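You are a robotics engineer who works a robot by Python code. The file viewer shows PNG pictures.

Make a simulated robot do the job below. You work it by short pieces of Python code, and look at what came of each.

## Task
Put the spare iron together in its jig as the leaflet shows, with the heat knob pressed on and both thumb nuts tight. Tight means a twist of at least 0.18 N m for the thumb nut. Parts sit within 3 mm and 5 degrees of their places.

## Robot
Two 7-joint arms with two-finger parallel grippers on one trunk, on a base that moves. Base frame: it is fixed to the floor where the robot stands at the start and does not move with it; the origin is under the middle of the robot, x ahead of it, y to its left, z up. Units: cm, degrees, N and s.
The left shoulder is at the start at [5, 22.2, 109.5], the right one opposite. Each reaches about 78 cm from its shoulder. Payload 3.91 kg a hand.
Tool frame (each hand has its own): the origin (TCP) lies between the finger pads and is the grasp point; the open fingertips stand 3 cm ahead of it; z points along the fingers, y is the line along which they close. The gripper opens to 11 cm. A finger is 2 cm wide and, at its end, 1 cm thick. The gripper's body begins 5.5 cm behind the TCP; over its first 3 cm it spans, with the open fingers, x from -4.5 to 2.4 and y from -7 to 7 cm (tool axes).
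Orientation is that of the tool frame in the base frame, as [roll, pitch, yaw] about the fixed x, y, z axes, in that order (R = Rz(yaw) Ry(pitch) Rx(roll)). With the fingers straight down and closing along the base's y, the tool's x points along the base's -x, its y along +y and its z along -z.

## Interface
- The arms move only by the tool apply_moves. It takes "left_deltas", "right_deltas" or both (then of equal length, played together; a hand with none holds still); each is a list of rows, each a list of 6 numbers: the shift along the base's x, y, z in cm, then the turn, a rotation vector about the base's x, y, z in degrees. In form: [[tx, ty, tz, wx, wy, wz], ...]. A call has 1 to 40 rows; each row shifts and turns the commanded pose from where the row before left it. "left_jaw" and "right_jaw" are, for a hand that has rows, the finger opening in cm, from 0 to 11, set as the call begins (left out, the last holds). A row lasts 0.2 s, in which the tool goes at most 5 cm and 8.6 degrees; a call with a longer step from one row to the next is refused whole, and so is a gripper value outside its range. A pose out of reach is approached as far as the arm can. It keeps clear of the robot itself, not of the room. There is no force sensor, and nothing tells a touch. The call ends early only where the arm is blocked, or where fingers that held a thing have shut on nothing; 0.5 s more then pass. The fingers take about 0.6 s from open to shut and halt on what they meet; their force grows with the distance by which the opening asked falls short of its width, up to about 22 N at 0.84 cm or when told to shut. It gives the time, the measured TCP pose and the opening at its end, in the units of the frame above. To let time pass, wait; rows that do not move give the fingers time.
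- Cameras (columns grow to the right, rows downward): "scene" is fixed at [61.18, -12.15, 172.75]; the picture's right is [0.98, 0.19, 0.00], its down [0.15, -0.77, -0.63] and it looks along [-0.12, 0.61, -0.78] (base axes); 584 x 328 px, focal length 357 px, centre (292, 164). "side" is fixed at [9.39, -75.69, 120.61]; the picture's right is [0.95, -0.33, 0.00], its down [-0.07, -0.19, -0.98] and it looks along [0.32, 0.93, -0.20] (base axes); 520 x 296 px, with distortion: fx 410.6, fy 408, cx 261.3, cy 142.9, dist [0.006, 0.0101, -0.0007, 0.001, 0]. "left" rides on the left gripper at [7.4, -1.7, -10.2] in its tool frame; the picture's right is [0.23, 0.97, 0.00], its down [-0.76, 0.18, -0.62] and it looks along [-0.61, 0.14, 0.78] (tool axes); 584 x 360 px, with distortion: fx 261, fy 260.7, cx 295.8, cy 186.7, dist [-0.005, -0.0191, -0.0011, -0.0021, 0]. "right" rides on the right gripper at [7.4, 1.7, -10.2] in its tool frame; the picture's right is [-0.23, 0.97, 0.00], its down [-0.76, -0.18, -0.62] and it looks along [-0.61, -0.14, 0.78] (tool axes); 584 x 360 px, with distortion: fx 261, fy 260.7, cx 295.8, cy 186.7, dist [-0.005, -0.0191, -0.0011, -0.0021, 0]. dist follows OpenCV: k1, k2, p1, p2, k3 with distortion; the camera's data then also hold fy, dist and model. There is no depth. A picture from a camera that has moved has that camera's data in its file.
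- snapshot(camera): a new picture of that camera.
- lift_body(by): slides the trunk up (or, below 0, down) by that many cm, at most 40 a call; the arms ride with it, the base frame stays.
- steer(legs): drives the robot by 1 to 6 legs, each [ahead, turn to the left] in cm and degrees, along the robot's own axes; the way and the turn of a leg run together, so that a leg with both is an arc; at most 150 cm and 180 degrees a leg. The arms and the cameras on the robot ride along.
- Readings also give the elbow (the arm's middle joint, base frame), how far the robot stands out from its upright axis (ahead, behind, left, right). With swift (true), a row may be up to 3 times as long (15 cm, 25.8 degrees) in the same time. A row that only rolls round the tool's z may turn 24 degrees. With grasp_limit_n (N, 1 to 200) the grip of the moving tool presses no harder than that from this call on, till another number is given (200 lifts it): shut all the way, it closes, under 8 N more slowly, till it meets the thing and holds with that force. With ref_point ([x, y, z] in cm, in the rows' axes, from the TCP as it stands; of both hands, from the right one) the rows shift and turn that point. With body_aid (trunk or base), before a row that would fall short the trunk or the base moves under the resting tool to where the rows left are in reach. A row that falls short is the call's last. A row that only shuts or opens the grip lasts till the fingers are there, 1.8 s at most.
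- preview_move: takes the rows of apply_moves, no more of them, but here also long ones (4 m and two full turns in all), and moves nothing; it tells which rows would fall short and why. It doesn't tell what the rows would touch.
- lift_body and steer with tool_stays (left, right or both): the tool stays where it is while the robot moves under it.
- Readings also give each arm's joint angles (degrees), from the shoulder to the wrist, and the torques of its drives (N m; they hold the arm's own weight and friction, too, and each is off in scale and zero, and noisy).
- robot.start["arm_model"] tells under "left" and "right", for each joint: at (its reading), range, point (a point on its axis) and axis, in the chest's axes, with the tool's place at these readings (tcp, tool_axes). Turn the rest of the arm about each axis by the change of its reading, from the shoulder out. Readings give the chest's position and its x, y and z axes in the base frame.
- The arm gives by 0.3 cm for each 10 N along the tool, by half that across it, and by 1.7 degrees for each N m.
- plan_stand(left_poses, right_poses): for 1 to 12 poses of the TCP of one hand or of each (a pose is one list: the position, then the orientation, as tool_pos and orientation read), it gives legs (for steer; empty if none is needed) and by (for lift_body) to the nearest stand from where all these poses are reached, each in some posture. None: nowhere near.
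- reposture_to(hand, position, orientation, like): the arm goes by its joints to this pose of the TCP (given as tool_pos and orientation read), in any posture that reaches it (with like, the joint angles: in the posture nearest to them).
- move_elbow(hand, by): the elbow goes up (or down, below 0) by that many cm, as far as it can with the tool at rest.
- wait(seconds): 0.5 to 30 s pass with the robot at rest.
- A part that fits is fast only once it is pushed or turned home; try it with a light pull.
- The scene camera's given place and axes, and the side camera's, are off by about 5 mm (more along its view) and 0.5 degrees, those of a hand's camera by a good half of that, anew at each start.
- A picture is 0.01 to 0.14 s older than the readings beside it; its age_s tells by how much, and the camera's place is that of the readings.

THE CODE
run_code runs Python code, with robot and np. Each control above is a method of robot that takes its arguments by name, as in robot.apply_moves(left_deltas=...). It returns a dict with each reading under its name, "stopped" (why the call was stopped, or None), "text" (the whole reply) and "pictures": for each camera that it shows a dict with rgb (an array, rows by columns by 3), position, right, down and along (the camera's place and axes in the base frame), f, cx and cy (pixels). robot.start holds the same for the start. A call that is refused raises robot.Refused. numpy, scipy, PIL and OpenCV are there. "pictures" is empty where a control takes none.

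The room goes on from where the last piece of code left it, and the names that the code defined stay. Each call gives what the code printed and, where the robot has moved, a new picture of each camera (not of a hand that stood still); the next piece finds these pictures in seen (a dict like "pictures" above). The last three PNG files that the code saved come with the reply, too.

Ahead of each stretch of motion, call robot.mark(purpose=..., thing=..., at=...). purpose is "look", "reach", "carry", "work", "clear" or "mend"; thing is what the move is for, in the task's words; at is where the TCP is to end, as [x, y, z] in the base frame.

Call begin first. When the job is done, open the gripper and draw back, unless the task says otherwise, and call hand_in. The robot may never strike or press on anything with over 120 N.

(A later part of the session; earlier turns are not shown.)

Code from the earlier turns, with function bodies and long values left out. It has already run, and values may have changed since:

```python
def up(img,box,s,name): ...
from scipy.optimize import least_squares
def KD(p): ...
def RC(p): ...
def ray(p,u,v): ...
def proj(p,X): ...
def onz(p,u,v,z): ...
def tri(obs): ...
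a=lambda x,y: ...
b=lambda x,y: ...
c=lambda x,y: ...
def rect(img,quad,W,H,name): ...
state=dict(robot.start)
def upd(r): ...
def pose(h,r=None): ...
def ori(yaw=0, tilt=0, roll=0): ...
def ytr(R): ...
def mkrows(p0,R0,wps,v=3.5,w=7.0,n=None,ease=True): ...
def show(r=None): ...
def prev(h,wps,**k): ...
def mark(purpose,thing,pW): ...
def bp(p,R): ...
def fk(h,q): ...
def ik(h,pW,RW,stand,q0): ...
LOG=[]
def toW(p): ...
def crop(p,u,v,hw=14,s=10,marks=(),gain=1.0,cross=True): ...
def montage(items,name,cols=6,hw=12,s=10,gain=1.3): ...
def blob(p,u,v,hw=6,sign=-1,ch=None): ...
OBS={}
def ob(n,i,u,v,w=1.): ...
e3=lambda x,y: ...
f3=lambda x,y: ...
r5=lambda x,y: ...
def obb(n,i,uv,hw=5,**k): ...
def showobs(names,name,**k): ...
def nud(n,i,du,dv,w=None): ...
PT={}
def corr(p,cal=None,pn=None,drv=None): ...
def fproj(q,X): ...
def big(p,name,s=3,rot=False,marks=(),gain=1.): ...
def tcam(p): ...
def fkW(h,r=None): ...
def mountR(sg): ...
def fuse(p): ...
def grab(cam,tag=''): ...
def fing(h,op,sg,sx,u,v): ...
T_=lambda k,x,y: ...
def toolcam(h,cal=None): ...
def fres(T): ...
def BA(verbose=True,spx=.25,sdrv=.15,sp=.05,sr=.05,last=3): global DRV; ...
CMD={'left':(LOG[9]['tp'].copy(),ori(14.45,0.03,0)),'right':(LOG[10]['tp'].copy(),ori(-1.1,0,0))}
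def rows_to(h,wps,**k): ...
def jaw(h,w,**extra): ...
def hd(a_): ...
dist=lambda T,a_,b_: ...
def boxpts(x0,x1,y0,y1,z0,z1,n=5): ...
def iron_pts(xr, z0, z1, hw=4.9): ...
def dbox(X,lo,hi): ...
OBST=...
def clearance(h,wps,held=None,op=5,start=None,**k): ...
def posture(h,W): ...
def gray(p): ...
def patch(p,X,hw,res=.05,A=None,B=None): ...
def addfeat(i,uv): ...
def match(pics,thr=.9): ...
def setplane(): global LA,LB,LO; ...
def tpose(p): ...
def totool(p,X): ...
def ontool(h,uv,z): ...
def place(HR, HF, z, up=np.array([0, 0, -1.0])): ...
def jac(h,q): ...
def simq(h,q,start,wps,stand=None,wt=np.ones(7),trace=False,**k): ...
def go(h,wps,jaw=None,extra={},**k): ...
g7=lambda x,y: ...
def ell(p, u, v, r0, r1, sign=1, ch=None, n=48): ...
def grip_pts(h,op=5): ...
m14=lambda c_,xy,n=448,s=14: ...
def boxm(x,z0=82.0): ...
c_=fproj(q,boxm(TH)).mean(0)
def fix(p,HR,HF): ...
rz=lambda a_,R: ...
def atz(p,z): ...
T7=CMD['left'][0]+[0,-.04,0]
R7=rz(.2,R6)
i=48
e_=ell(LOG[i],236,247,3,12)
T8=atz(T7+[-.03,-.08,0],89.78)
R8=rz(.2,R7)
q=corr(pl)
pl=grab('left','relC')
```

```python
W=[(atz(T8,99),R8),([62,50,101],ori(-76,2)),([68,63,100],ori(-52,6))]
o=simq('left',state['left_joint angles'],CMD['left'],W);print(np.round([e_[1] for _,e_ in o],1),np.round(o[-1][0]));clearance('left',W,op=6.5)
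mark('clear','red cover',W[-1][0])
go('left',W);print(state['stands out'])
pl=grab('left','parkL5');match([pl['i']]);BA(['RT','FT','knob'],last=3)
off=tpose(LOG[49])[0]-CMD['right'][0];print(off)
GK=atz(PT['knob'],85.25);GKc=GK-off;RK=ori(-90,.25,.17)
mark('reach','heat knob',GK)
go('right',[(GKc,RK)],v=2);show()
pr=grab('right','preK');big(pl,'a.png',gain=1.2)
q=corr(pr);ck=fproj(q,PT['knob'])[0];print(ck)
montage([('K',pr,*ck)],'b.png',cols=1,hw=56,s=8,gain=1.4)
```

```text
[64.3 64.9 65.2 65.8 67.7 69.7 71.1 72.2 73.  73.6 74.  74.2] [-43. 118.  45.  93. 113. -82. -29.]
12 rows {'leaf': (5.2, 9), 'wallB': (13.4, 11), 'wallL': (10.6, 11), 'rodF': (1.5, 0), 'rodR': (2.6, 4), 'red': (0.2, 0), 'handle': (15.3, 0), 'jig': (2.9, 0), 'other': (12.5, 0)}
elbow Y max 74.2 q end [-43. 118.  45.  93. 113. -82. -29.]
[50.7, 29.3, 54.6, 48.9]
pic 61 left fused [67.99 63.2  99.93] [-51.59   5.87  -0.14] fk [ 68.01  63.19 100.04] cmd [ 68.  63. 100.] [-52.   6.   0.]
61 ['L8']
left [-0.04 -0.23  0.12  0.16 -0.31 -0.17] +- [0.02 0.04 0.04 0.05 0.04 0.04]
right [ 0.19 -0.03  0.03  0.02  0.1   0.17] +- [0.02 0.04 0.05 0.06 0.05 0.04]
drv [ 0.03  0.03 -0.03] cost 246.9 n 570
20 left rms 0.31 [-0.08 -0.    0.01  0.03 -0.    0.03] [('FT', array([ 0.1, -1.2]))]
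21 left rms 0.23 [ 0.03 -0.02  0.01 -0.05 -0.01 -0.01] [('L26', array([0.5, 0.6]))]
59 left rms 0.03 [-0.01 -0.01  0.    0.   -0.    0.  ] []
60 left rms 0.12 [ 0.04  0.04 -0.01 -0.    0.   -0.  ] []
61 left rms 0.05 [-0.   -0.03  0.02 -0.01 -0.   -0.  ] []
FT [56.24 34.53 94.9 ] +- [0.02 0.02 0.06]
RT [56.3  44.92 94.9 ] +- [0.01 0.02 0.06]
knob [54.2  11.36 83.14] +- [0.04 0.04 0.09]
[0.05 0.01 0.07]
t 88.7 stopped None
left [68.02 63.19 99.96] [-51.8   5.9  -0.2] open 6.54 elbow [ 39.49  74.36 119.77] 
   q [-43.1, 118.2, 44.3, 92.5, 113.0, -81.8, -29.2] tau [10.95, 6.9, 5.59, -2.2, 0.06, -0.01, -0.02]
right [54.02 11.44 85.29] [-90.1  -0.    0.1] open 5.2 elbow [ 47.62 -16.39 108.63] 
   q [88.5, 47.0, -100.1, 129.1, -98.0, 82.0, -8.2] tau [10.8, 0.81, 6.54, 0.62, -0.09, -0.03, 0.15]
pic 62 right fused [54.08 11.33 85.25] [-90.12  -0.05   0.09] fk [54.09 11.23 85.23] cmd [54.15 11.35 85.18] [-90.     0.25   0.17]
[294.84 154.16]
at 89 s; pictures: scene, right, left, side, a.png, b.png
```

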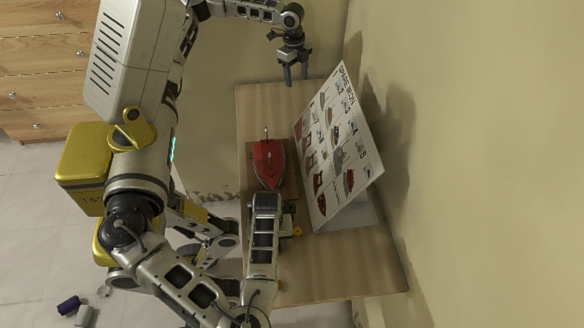

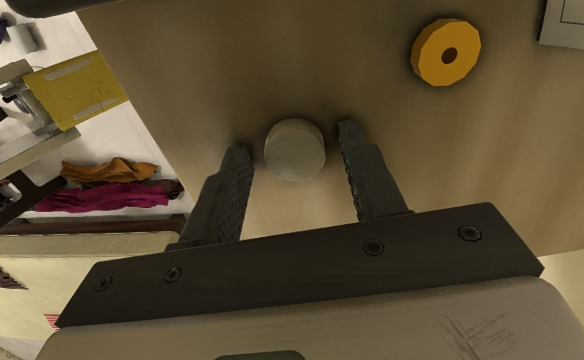

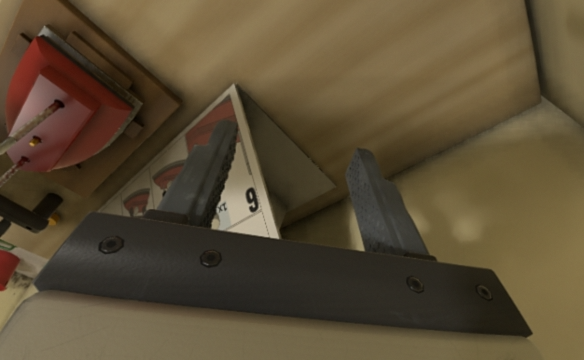

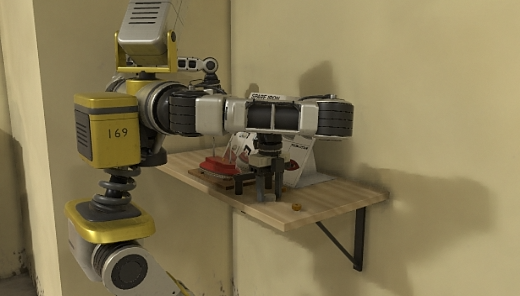

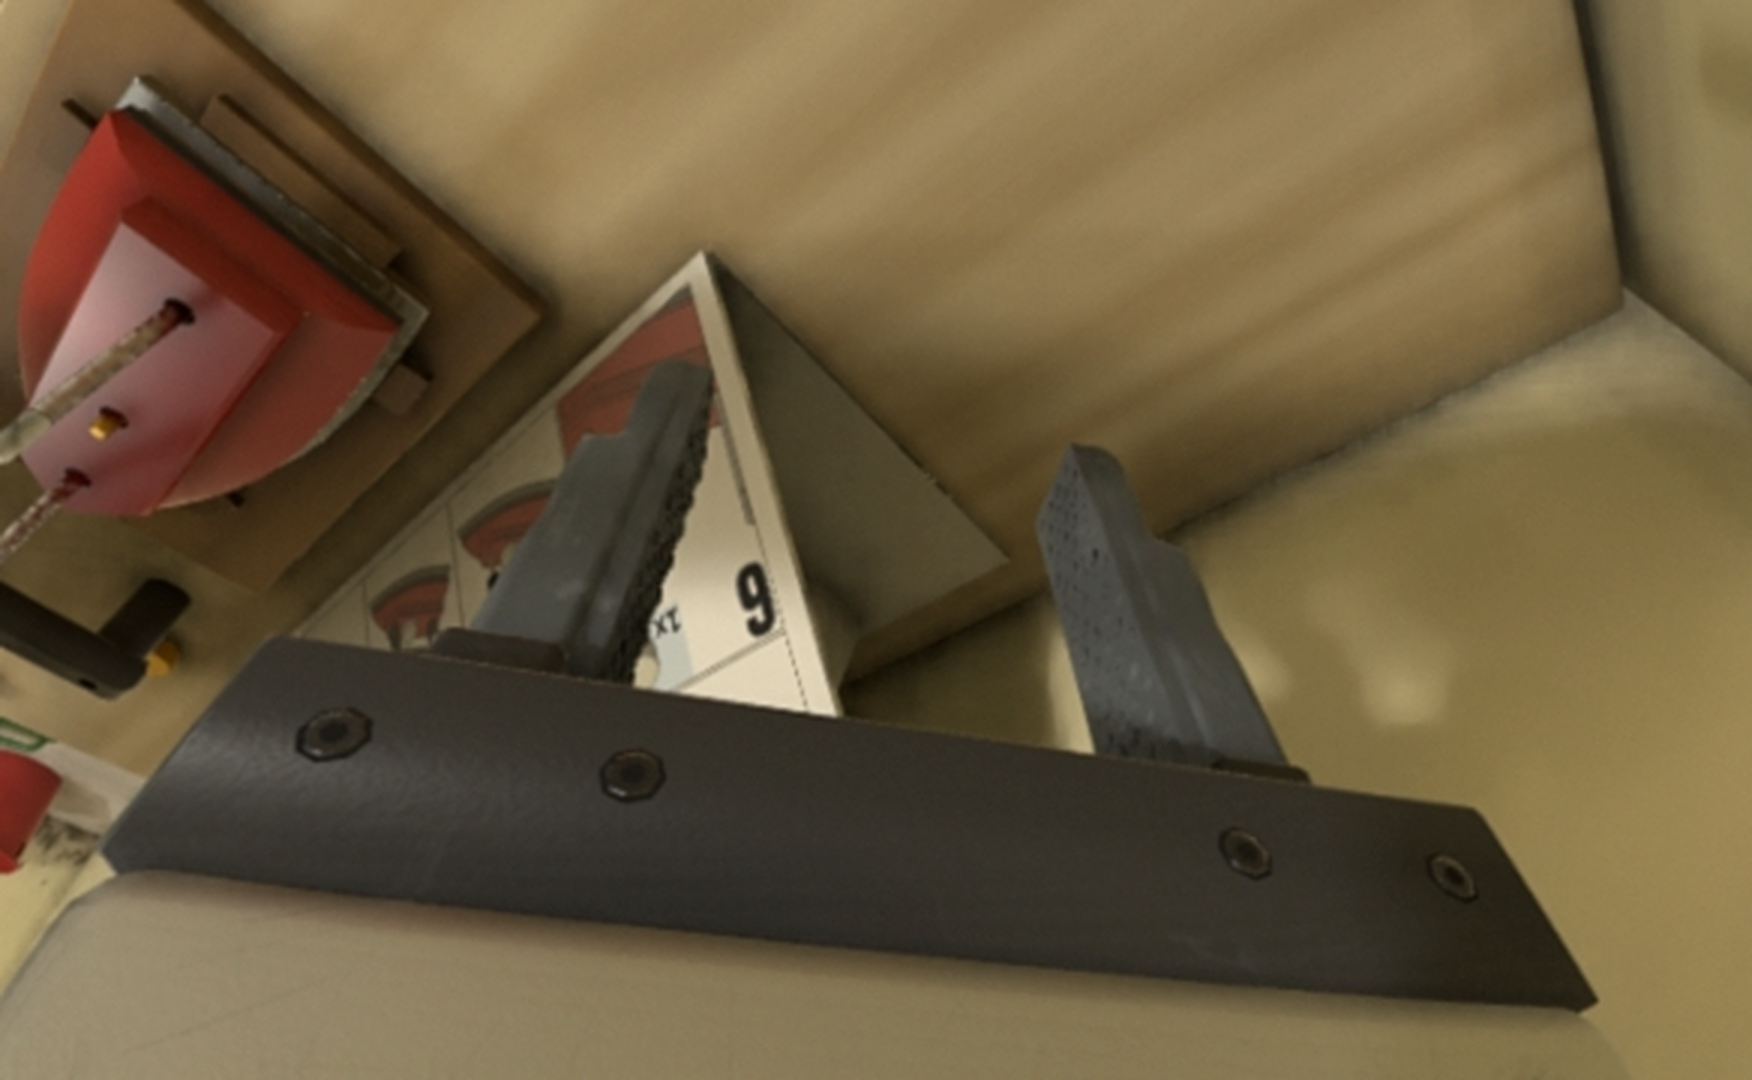

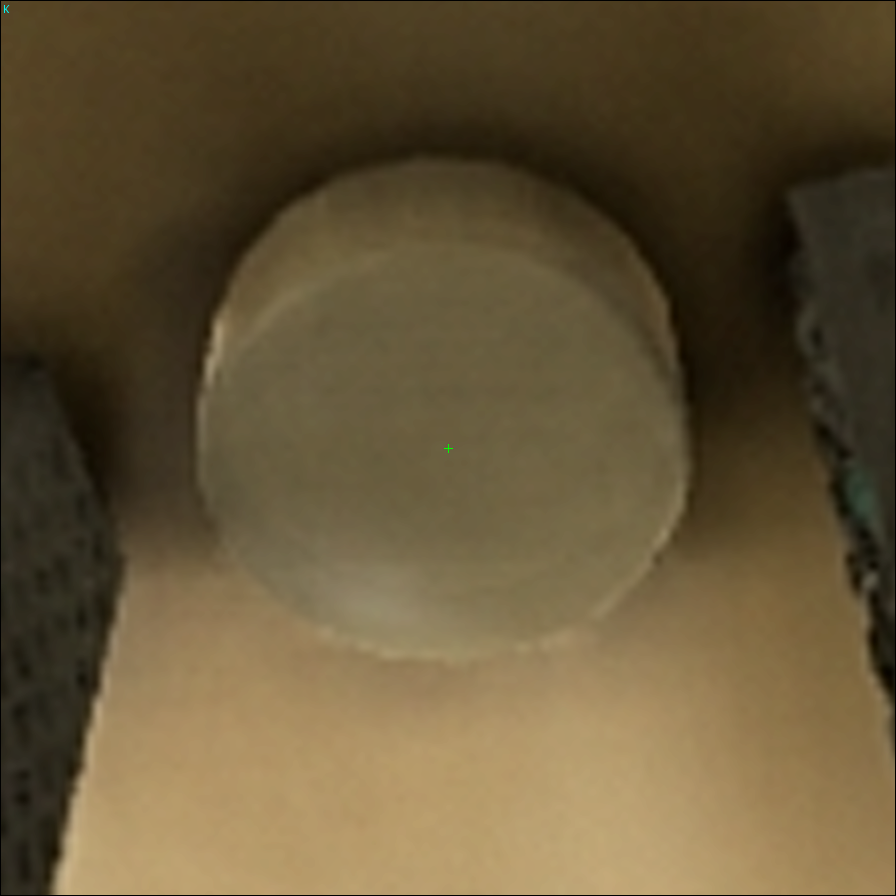

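```python
e1=ell(LOG[62],449,56,5,12);print(e1);ob('nut1',62,*e1[0]);BA(['nut1'],last=1)
def fitcyl(q,topuv,botuv,ztop,zbot,x0):
    def f(x):
        zt=x[3];return np.array([np.linalg.norm(onz(q,*uv,zt)[:2]-x[:2])-x[2] for uv in topuv]+[np.linalg.norm(onz(q,*uv,zbot)[:2]-x[:2])-x[2] for uv in botuv])
    r=least_squares(f,[*x0,ztop]);return r.x,r.fun
topuv=[m14(ck,xy,448,8) for xy in[(197,450),(222,545),(320,632),(450,661),(585,622),(672,530),(692,450),(668,375),(590,287),(440,238),(300,290),(222,368)]]
botuv=[m14(ck,xy,448,8) for xy in[(240,270),(310,192),(435,153),(560,183),(645,260)]]
print(fitcyl(corr(LOG[62]),topuv,botuv,83.14,81.97,[54.2,11.36,1.6]))
jaw('right',0)
pr=grab('right','gripK')
montage([('K',pr,*ck)],'b.png',cols=1,hw=56,s=8,gain=1.8)
```

```text
(array([448.85,  55.16]), (13.6, 18.7))
left [-0.04 -0.24  0.12  0.16 -0.3  -0.17] +- [0.02 0.04 0.04 0.05 0.04 0.04]
right [ 0.19 -0.03  0.02  0.03  0.11  0.17] +- [0.02 0.04 0.05 0.06 0.05 0.04]
drv [ 0.02  0.03 -0.03] cost 250.3 n 572
20 left rms 0.31 [-0.08 -0.    0.01  0.03 -0.    0.03] [('FT', array([ 0.1, -1.2]))]
21 left rms 0.23 [ 0.02 -0.02  0.01 -0.05 -0.01 -0.01] [('L26', array([0.5, 0.6]))]
62 right rms 0.05 [ 0.05  0.07  0.    0.   -0.    0.01] []
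nut1 [61.83 14.86 83.35] +- [0.03 0.03 0.07]
(array([54.21, 11.4 ,  1.66, 83.34]), array([ 0.02,  0.02, -0.  , -0.01, -0.02,  0.  ,  0.02, -0.01, -0.01,  0.04, -0.04, -0.01, -0.01,  0.  ,  0.01, -0.01,  0.  ]))
opening 3.33 None
pic 63 right fused [54.09 11.33 85.27] [-90.13  -0.05   0.12] fk [54.1  11.27 85.28] cmd [54.15 11.35 85.18] [-90.     0.25   0.17]
at 90 s; pictures: scene, right, side, b.png
```

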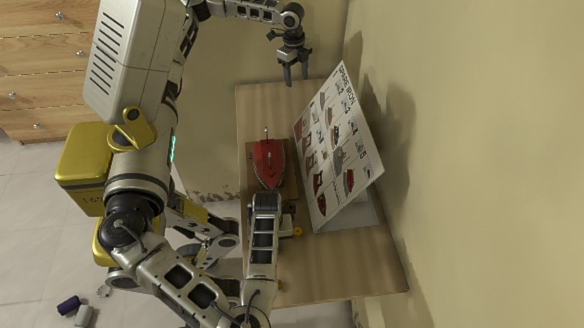

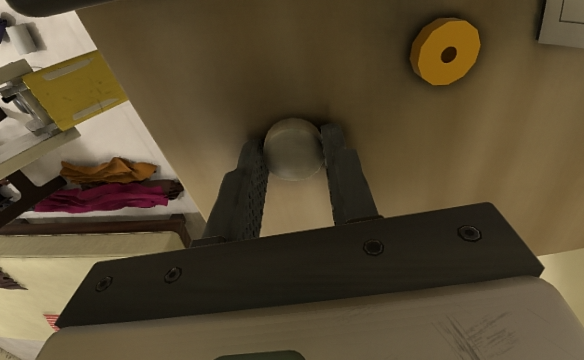

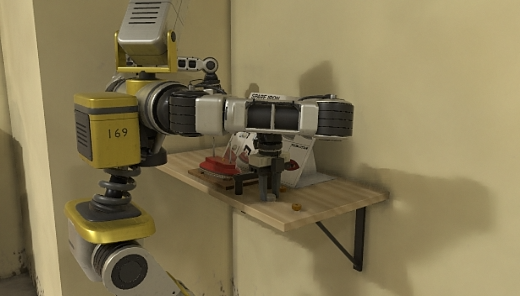

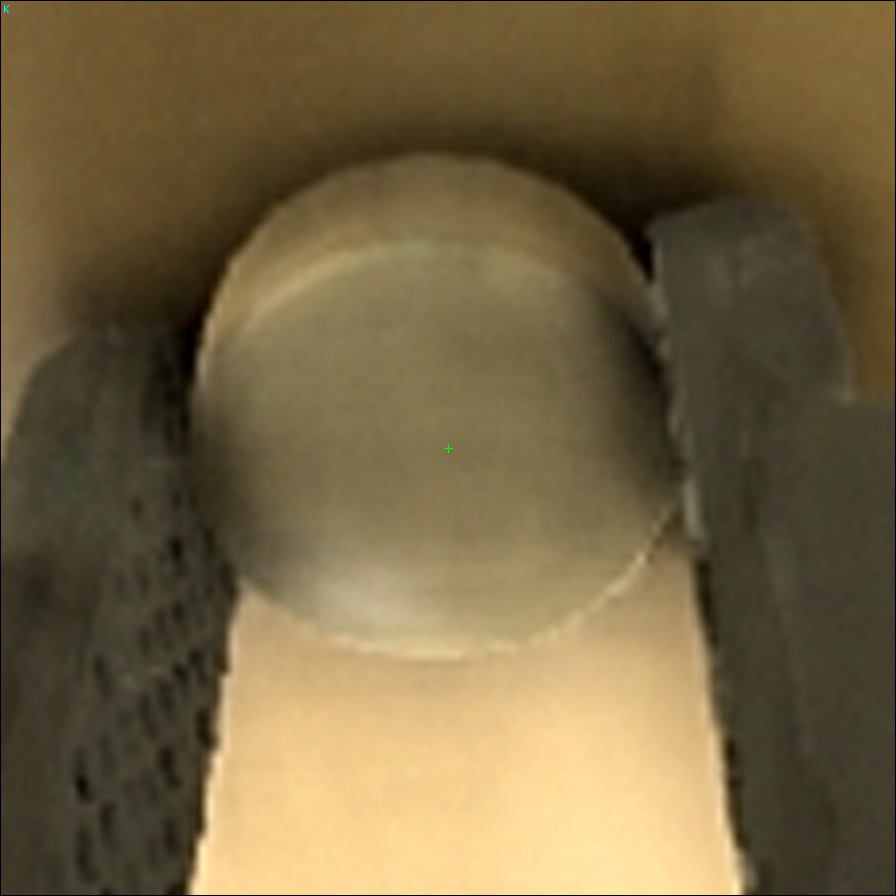

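```python
topuv=[m14(ck,xy,448,8) for xy in[(188,450),(235,575),(320,634),(445,661),(580,620),(665,528),(435,237),(295,288)]]
botuv=[m14(ck,xy,448,8) for xy in[(232,268),(305,189),(430,151),(555,181),(638,257)]]
x,res=fitcyl(toolcam('right'),topuv,botuv,1.9,3.3,[0,0,1.6]);print(x,res);KB=np.array([x[0],x[1]/2,3.3])
ob('spj',48,*m14(c_,(380,614),350,7));ob('spj',60,*m14((310,130),(1245-880,651),440,4));obb('spj',61,e3(100,432),5,sign=1,ch=[0,1,-1])
ob('sc1',61,*e3(137,78),.4);ob('sc2',61,*e3(428,314),.4);ob('leafBL',61,*e3(701,253),.3)
BA(['spj','RT','FT'],last=3)
SP=PT['spj'];RKj=ori(-90.2,.35,.15);TK=np.array([SP[0]-.05,SP[1]-KB[0],98.0])
OBST['red']=([51.3,28,84],[61.3,47.5,87.7])
W=[(GKc+[0,.3,7],RK),([55.5,24,99],RKj),(atz(TK,99.6)+[0,-2.5,0],RKj),(TK,RKj)]
clearance('right',W,boxpts(-1.7,1.7,-1.7,1.7,1.9,3.3,7),op=3.4)
mark('carry','heat knob',atz(TK,91.1))
go('right',W);show()
pr=grab('right','overK');match([pr['i']]);BA([],last=1);q=corr(pr)
montage([('K',pr,*(ck-[0,20]),fproj(q,[SP]))],'b.png',cols=1,hw=56,s=8,gain=1.6);print(fproj(q,[SP,PT['RT'],PT['FT']]))
```

```text
[0.03 0.03 1.66 1.92] [ 0.02  0.03 -0.01 -0.   -0.02  0.    0.04 -0.05 -0.01 -0.    0.   -0.    0.01]
left [-0.04 -0.24  0.12  0.16 -0.29 -0.16] +- [0.01 0.04 0.04 0.05 0.04 0.04]
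right [ 0.19 -0.04  0.03  0.03  0.11  0.16] +- [0.02 0.04 0.05 0.06 0.05 0.04]
drv [ 0.02  0.04 -0.03] cost 261.1 n 581
20 left rms 0.32 [-0.07 -0.01  0.    0.03 -0.    0.02] [('FT', array([ 0.1, -1.2]))]
21 left rms 0.23 [ 0.02 -0.02  0.02 -0.05 -0.01 -0.01] [('L26', array([0.5, 0.6]))]
60 left rms 0.25 [ 0.02  0.05 -0.01  0.01  0.01 -0.01] []
61 left rms 0.38 [-0.   -0.04  0.06 -0.04  0.03  0.03] []
62 right rms 0.05 [ 0.05  0.07  0.    0.   -0.    0.01] []
FT [56.23 34.52 94.89] +- [0.02 0.02 0.06]
RT [56.3  44.92 94.89] +- [0.01 0.02 0.06]
spj [56.28 38.67 88.46] +- [0.02 0.06 0.08]
12 rows {'leaf': (9.0, 0), 'wallB': (25.0, 11), 'wallL': (33.9, 11), 'rodF': (1.2, 10), 'rodR': (4.3, 11), 'red': (7.0, 11), 'handle': (4.9, 3), 'jig': (9.7, 11), 'other': (8.9, 11)}
t 92.4 stopped None
left [68.03 63.19 99.97] [-51.8   5.9  -0.1] open 6.54 elbow [ 39.62  73.97 119.64] 
   q [-43.1, 118.2, 44.3, 92.6, 113.0, -81.7, -29.2] tau [10.33, 6.15, 5.55, -2.12, 0.08, 0.02, -0.05]
right [56.24 38.64 98.06] [-90.1  -0.    0.2] open 3.33 elbow [ 54.95   9.8  116.19] 
   q [103.0, -7.9, -88.3, 85.0, -77.4, 91.0, 2.2] tau [11.65, 2.85, 7.35, -1.25, -0.15, -0.12, 0.08]
pic 64 right fused [56.23 38.63 98.12] [-90.11  -0.03   0.24] fk [56.21 38.77 98.18] cmd [56.23 38.64 98.  ] [-90.2    0.35   0.15]
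64 ['L26', 'L27', 'L29']
left [-0.04 -0.24  0.12  0.16 -0.29 -0.17] +- [0.01 0.04 0.04 0.05 0.04 0.04]
right [ 0.19 -0.04  0.03  0.03  0.11  0.16] +- [0.02 0.04 0.05 0.06 0.05 0.04]
drv [ 0.02  0.04 -0.03] cost 262.2 n 587
20 left rms 0.32 [-0.07 -0.01  0.01  0.03 -0.01  0.02] [('FT', array([ 0.1, -1.2]))]
21 left rms 0.23 [ 0.02 -0.02  0.02 -0.05 -0.01 -0.01] [('L26', array([0.5, 0.6]))]
64 right rms 0.06 [-0.03  0.01 -0.02 -0.    0.01  0.  ] []
[[294.49 103.57]
 [261.25  22.52]
 [307.62 197.32]]
at 92 s; pictures: scene, right, side, b.png
```

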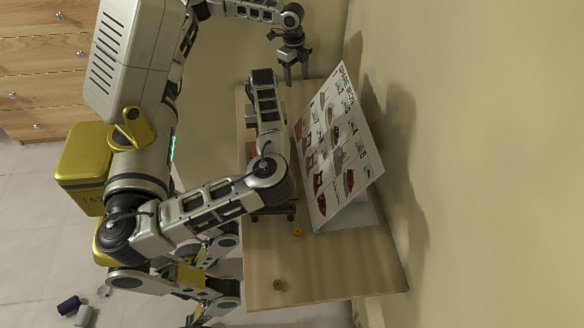

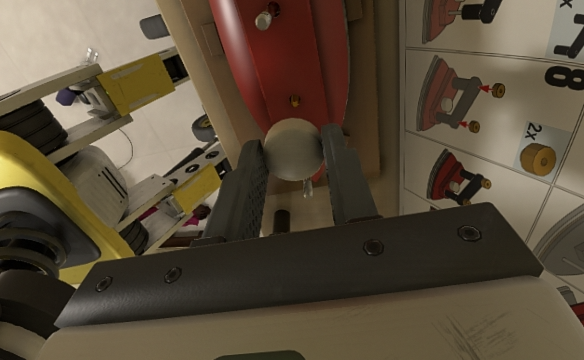

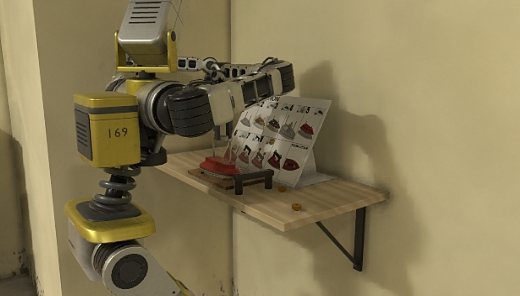

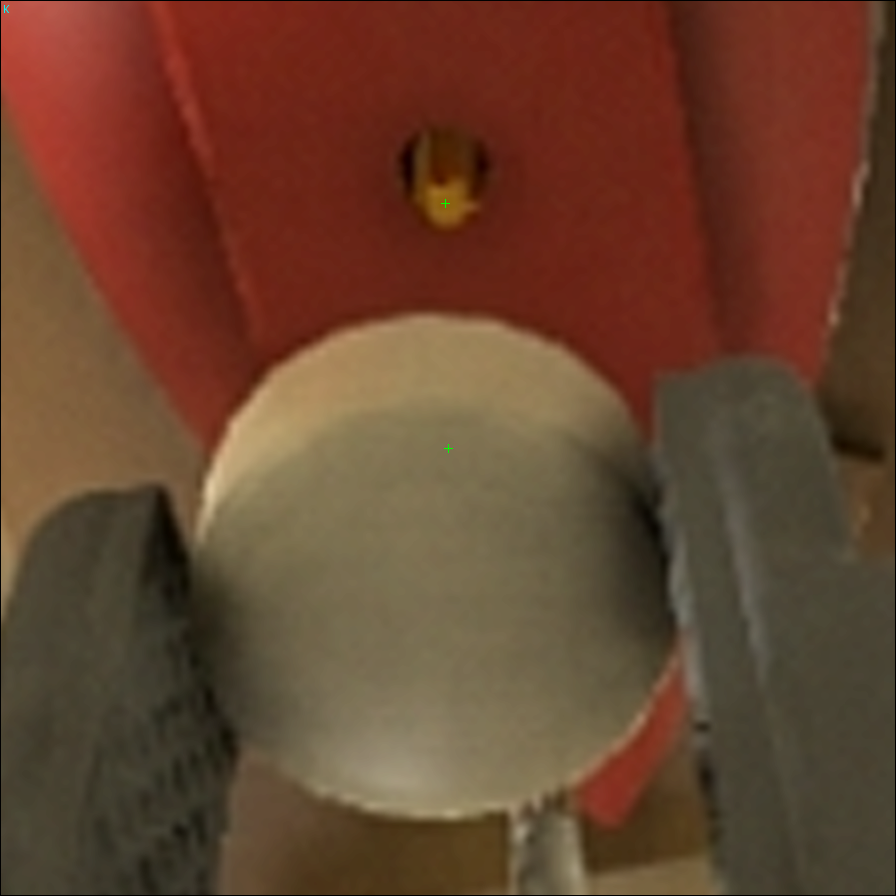

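```python
ob('spj',64,*m14(ck-[0,20],(446,205),448,8))
e_=ell(pr,261,22.7,3,6.2,1);print(e_)
BA(['spj'],last=1);SP=PT['spj']
t,R=tpose(pr);e=SP-(t+R@KB);print(e,ytr(R))
TK1=CMD['right'][0]+e+[0,0,.25];RKj=ori(-90.2,.35,0)
go('right',[(TK1,RKj)],v=1.8)
pr=grab('right','overK2');match([pr['i']]);q=corr(pr);pl=grab('left','seeK');show()
uv=fproj(q,PT['RT'])[0];print(uv)
montage([('RT',pr,*uv),('RT64',LOG[64],261.25,22.52),('L',pl,30,148)],'a.png',cols=3,hw=30,s=10,gain=1.5)
```

```text
(array([261.45,  22.71]), (9.1, 11.0))
left [-0.04 -0.24  0.12  0.16 -0.29 -0.17] +- [0.01 0.04 0.04 0.05 0.04 0.04]
right [ 0.19 -0.04  0.03  0.03  0.11  0.16] +- [0.02 0.04 0.05 0.06 0.05 0.04]
drv [ 0.02  0.04 -0.03] cost 262.4 n 589
20 left rms 0.32 [-0.07 -0.01  0.    0.03 -0.01  0.02] [('FT', array([ 0.1, -1.2]))]
21 left rms 0.23 [ 0.02 -0.02  0.02 -0.05 -0.01 -0.01] [('L26', array([0.5, 0.6]))]
64 right rms 0.06 [-0.03  0.02 -0.02 -0.    0.01  0.  ] []
spj [56.28 38.65 88.44] +- [0.02 0.04 0.07]
[ 0.05 -0.03 -6.36] [-90.11  -0.02   0.23]
pic 65 right fused [56.35 38.64 91.97] [-90.06   0.08   0.18] fk [56.3  38.77 92.  ] cmd [56.28 38.61 91.89] [-90.2    0.35   0.  ]
65 ['L26', 'L27']
pic 66 left fused [68.05 63.13 99.97] [-51.71   5.96  -0.06] fk [68.01 63.21 99.99] cmd [ 68.  63. 100.] [-52.   6.   0.]
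t 93.7 stopped None
left [68.04 63.18 99.96] [-51.8   5.9  -0.2] open 6.54 elbow [ 39.27  74.21 119.71] 
   q [-43.1, 118.2, 44.3, 92.6, 113.0, -81.7, -29.2] tau [10.69, 6.3, 5.46, -2.19, 0.05, 0.0, -0.04]
right [56.4  38.57 91.93] [-90.   -0.    0.2] open 3.33 elbow [ 55.92   9.83 113.22] 
   q [97.2, -8.0, -94.2, 86.7, -82.7, 85.2, 3.1] tau [12.75, 0.99, 7.65, -0.32, -0.13, -0.11, 0.16]
[231.02  54.89]
at 94 s; pictures: scene, right, side, a.png
```

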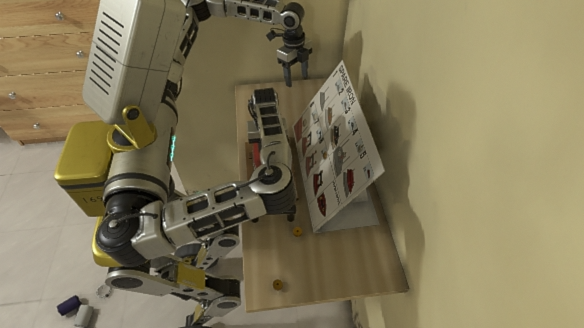

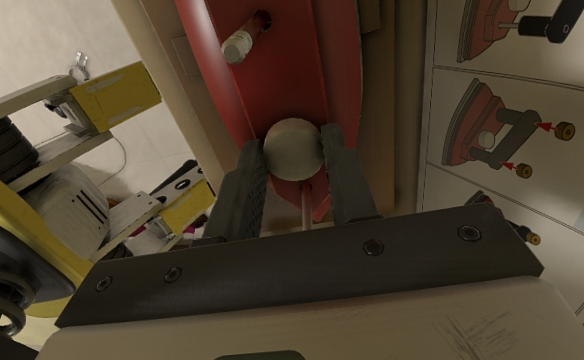

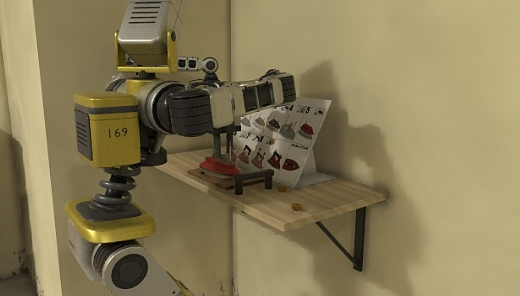

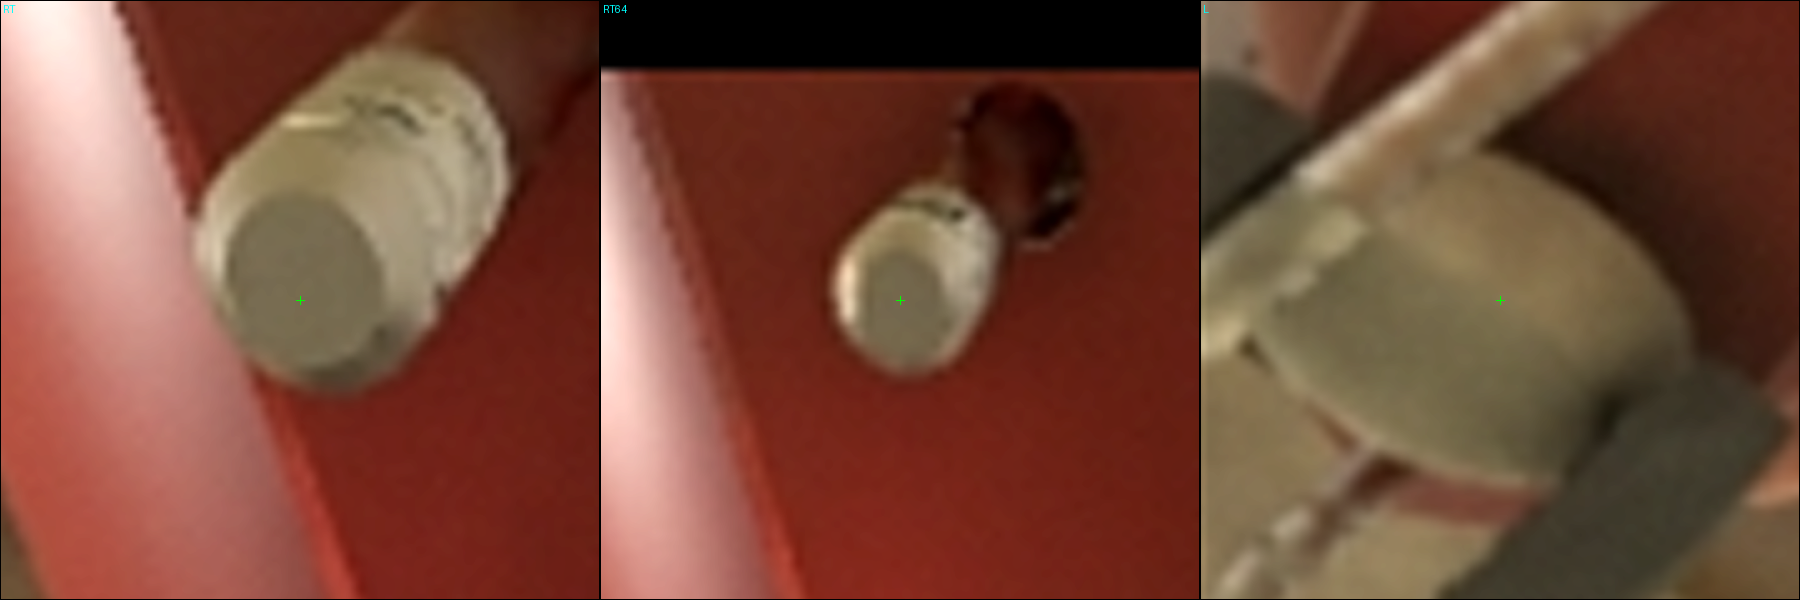

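```python
ob('RT',65,*(uv+[.4,-2.1]),.5);ob('RT',64,261.45,22.71,.7)
BA(['spj','RT'],last=2);SP=PT['spj']
t,R=tpose(LOG[65]);e=SP-(t+R@KB);print(e)
def wrench(h,base):
    q=state[h+'_joint angles'];_,_,J=jac(h,q);Jm=np.vstack([J[:3]*180/np.pi/100,J[3:]]);d=np.array(state[h+'_joint torques'])-base
    return -np.linalg.lstsq(Jm[:3].T,d,rcond=None)[0],d
TAU0=np.array(state['right_joint torques'])
TK2=CMD['right'][0]+[e[0],e[1],0]
mark('work','heat knob',atz(TK2,91.05))
go('right',[(TK2+[0,0,-.1],RKj),(TK2+[0,0,-.95],RKj)],v=.25)
pr=grab('right','pressK');match([pr['i']]);q=corr(pr);pl=grab('left','seeK');print(wrench('right',TAU0))
uv=fproj(q,PT['RT'])[0];print(uv)
montage([('RT',pr,*uv),('K',pr,*ck),('K0',LOG[65],*ck),('L',pl,30,148)],'a.png',cols=4,hw=38,s=6,gain=1.5)
```

```text
left [-0.04 -0.24  0.12  0.16 -0.29 -0.17] +- [0.01 0.04 0.04 0.05 0.04 0.04]
right [ 0.19 -0.04  0.03  0.02  0.11  0.16] +- [0.02 0.04 0.05 0.06 0.05 0.04]
drv [ 0.02  0.04 -0.03] cost 265.6 n 597
20 left rms 0.32 [-0.07 -0.01  0.    0.03 -0.01  0.02] [('FT', array([ 0.1, -1.2]))]
21 left rms 0.24 [ 0.03 -0.02  0.02 -0.05 -0.01 -0.01] [('L26', array([0.5, 0.6]))]
64 right rms 0.06 [-0.03  0.02 -0.01 -0.    0.01  0.  ] []
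65 right rms 0.12 [-0.03 -0.04 -0.02  0.01  0.01 -0.01] []
RT [56.3  44.92 94.89] +- [0.01 0.02 0.06]
spj [56.28 38.65 88.45] +- [0.02 0.04 0.07]
[-0.06  0.03 -0.2 ]
pic 67 right fused [56.22 38.64 91.15] [-90.02  -0.03   0.12] fk [56.14 38.78 91.2 ] cmd [56.22 38.64 90.94] [-90.2    0.35   0.  ]
67 ['L26', 'L27']
pic 68 left fused [68.03 63.12 99.99] [-51.72   5.96  -0.04] fk [ 67.99  63.19 100.  ] cmd [ 68.  63. 100.] [-52.   6.   0.]
(array([-0.39, -2.2 ,  5.63]), array([-1.77, -0.76, -1.08, -0.32,  0.03, -0.04,  0.04]))
[229.65  60.63]
at 95 s; pictures: scene, right, side, a.png
```

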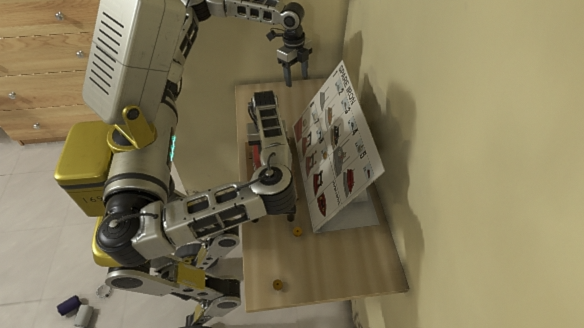

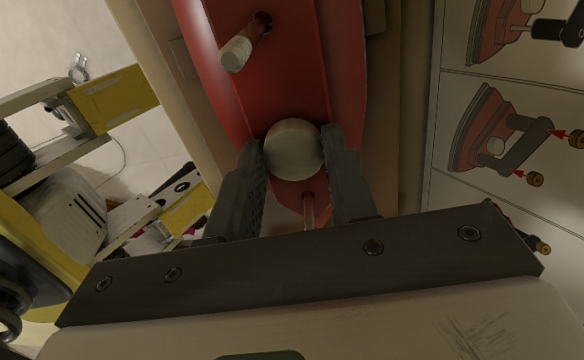

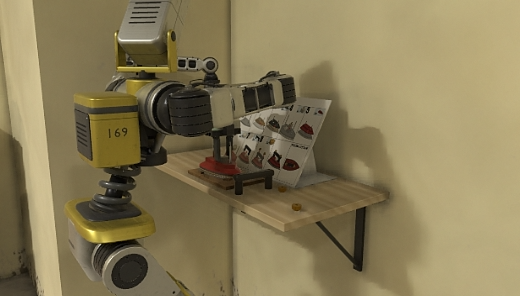

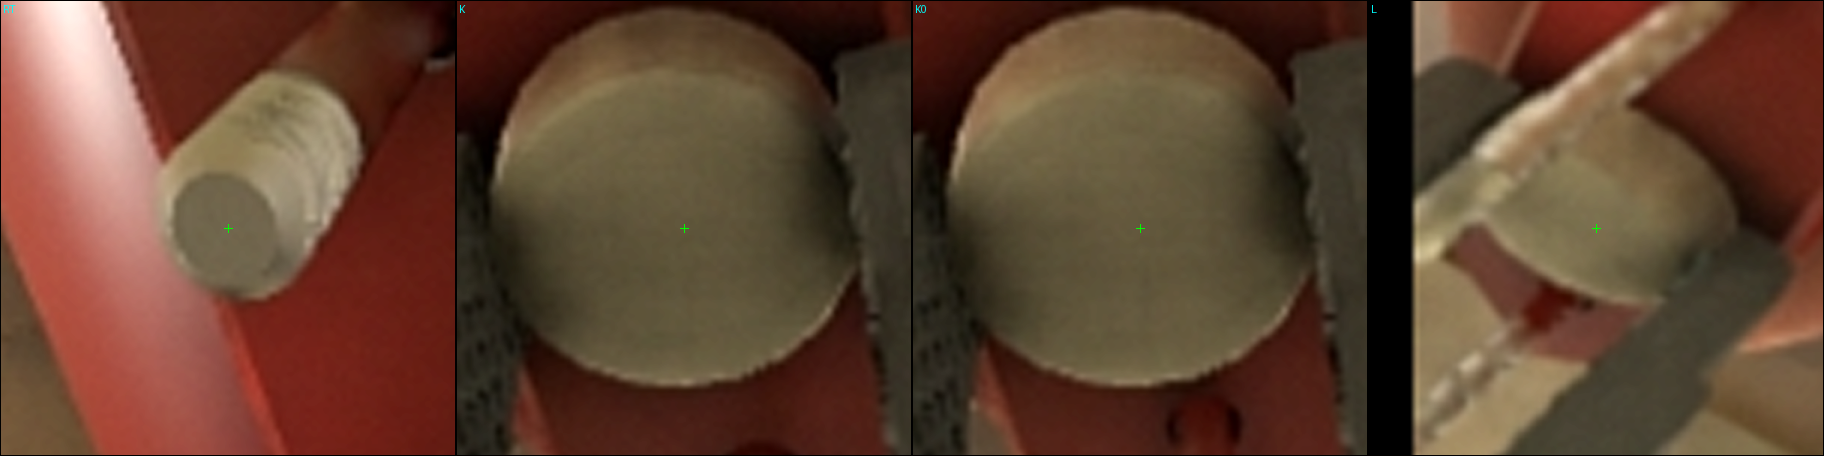

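```python
ob('RT',67,*(uv+[-.6,0]),.5)
go('right',[(TK2+[0,0,-1.7],RKj)],v=.25)
pr=grab('right','pressK2');match([pr['i']]);q=corr(pr);pl=grab('left','seeK');print(wrench('right',TAU0),state['chest position'])
uv=fproj(q,PT['RT'])[0];print(uv)
montage([('RT',pr,*uv),('K',pr,*ck),('K0',LOG[65],*ck),('L',pl,30,148)],'a.png',cols=4,hw=38,s=6,gain=1.5)
```

```text
pic 69 right fused [56.18 38.72 91.03] [-90.06  -0.09   0.37] fk [56.17 38.68 91.1 ] cmd [56.22 38.64 90.19] [-90.2    0.35   0.  ]
69 ['L26', 'L27']
pic 70 left fused [67.87 63.07 99.98] [-51.69   5.81  -0.06] fk [ 67.93  63.02 100.06] cmd [ 68.  63. 100.] [-52.   6.   0.]
(array([-1.49, -4.29, 19.7 ]), array([-5.78, -1.4 , -4.85, -0.34, -0.04, -0.38, -0.09])) [12.27, 32.25, 109.68]
[231.91  64.93]
at 96 s; pictures: scene, side, a.png
```

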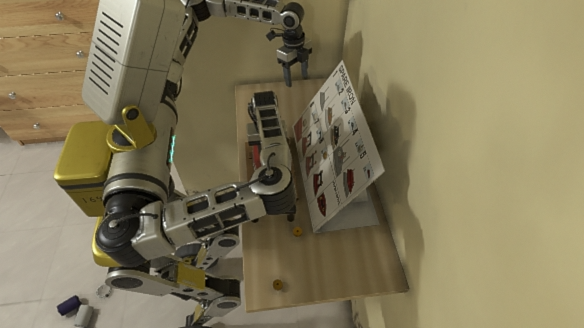

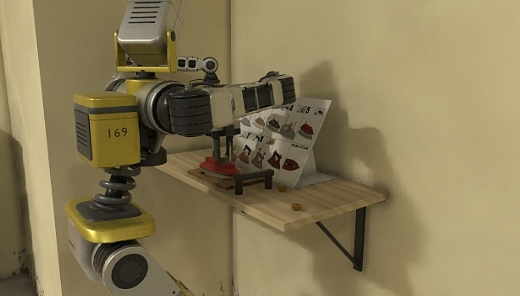

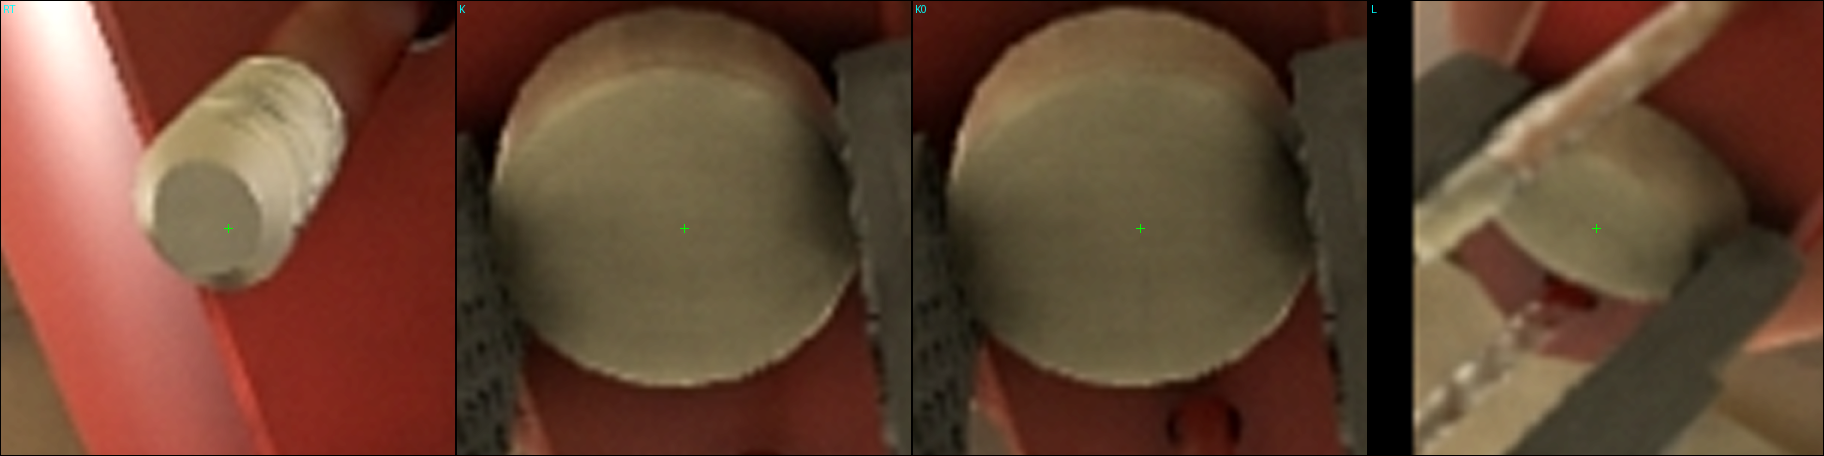

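```python
mark('work','heat knob',atz(TK2,91.8))
go('right',[(atz(TK2,91.74),RKj)],v=.4)
pr=grab('right','pullK');pl=grab('left','seeK');print(wrench('right',TAU0))
montage([('L before',LOG[66],75,95),('L pull',pl,75,95)],'a.png',cols=2,hw=75,s=6,gain=1.5)
montage([('R 91.95',LOG[65],285,115),('R pull',pr,285,115)],'b.png',cols=2,hw=112,s=4,gain=1.6)
```

```text
pic 71 right fused [56.22 38.56 91.76] [-90.09  -0.     0.18] fk [56.18 38.66 91.64] cmd [56.22 38.64 91.74] [-90.2    0.35   0.  ]
pic 72 left fused [67.99 63.06 99.88] [-51.73   5.88  -0.01] fk [67.98 63.1  99.86] cmd [ 68.  63. 100.] [-52.   6.   0.]
(array([-1.03, -0.03, -1.35]), array([ 0.53,  0.27,  0.36, -0.75,  0.14,  0.25, -0.02]))
at 97 s; pictures: scene, right, side, a.png, b.png
```

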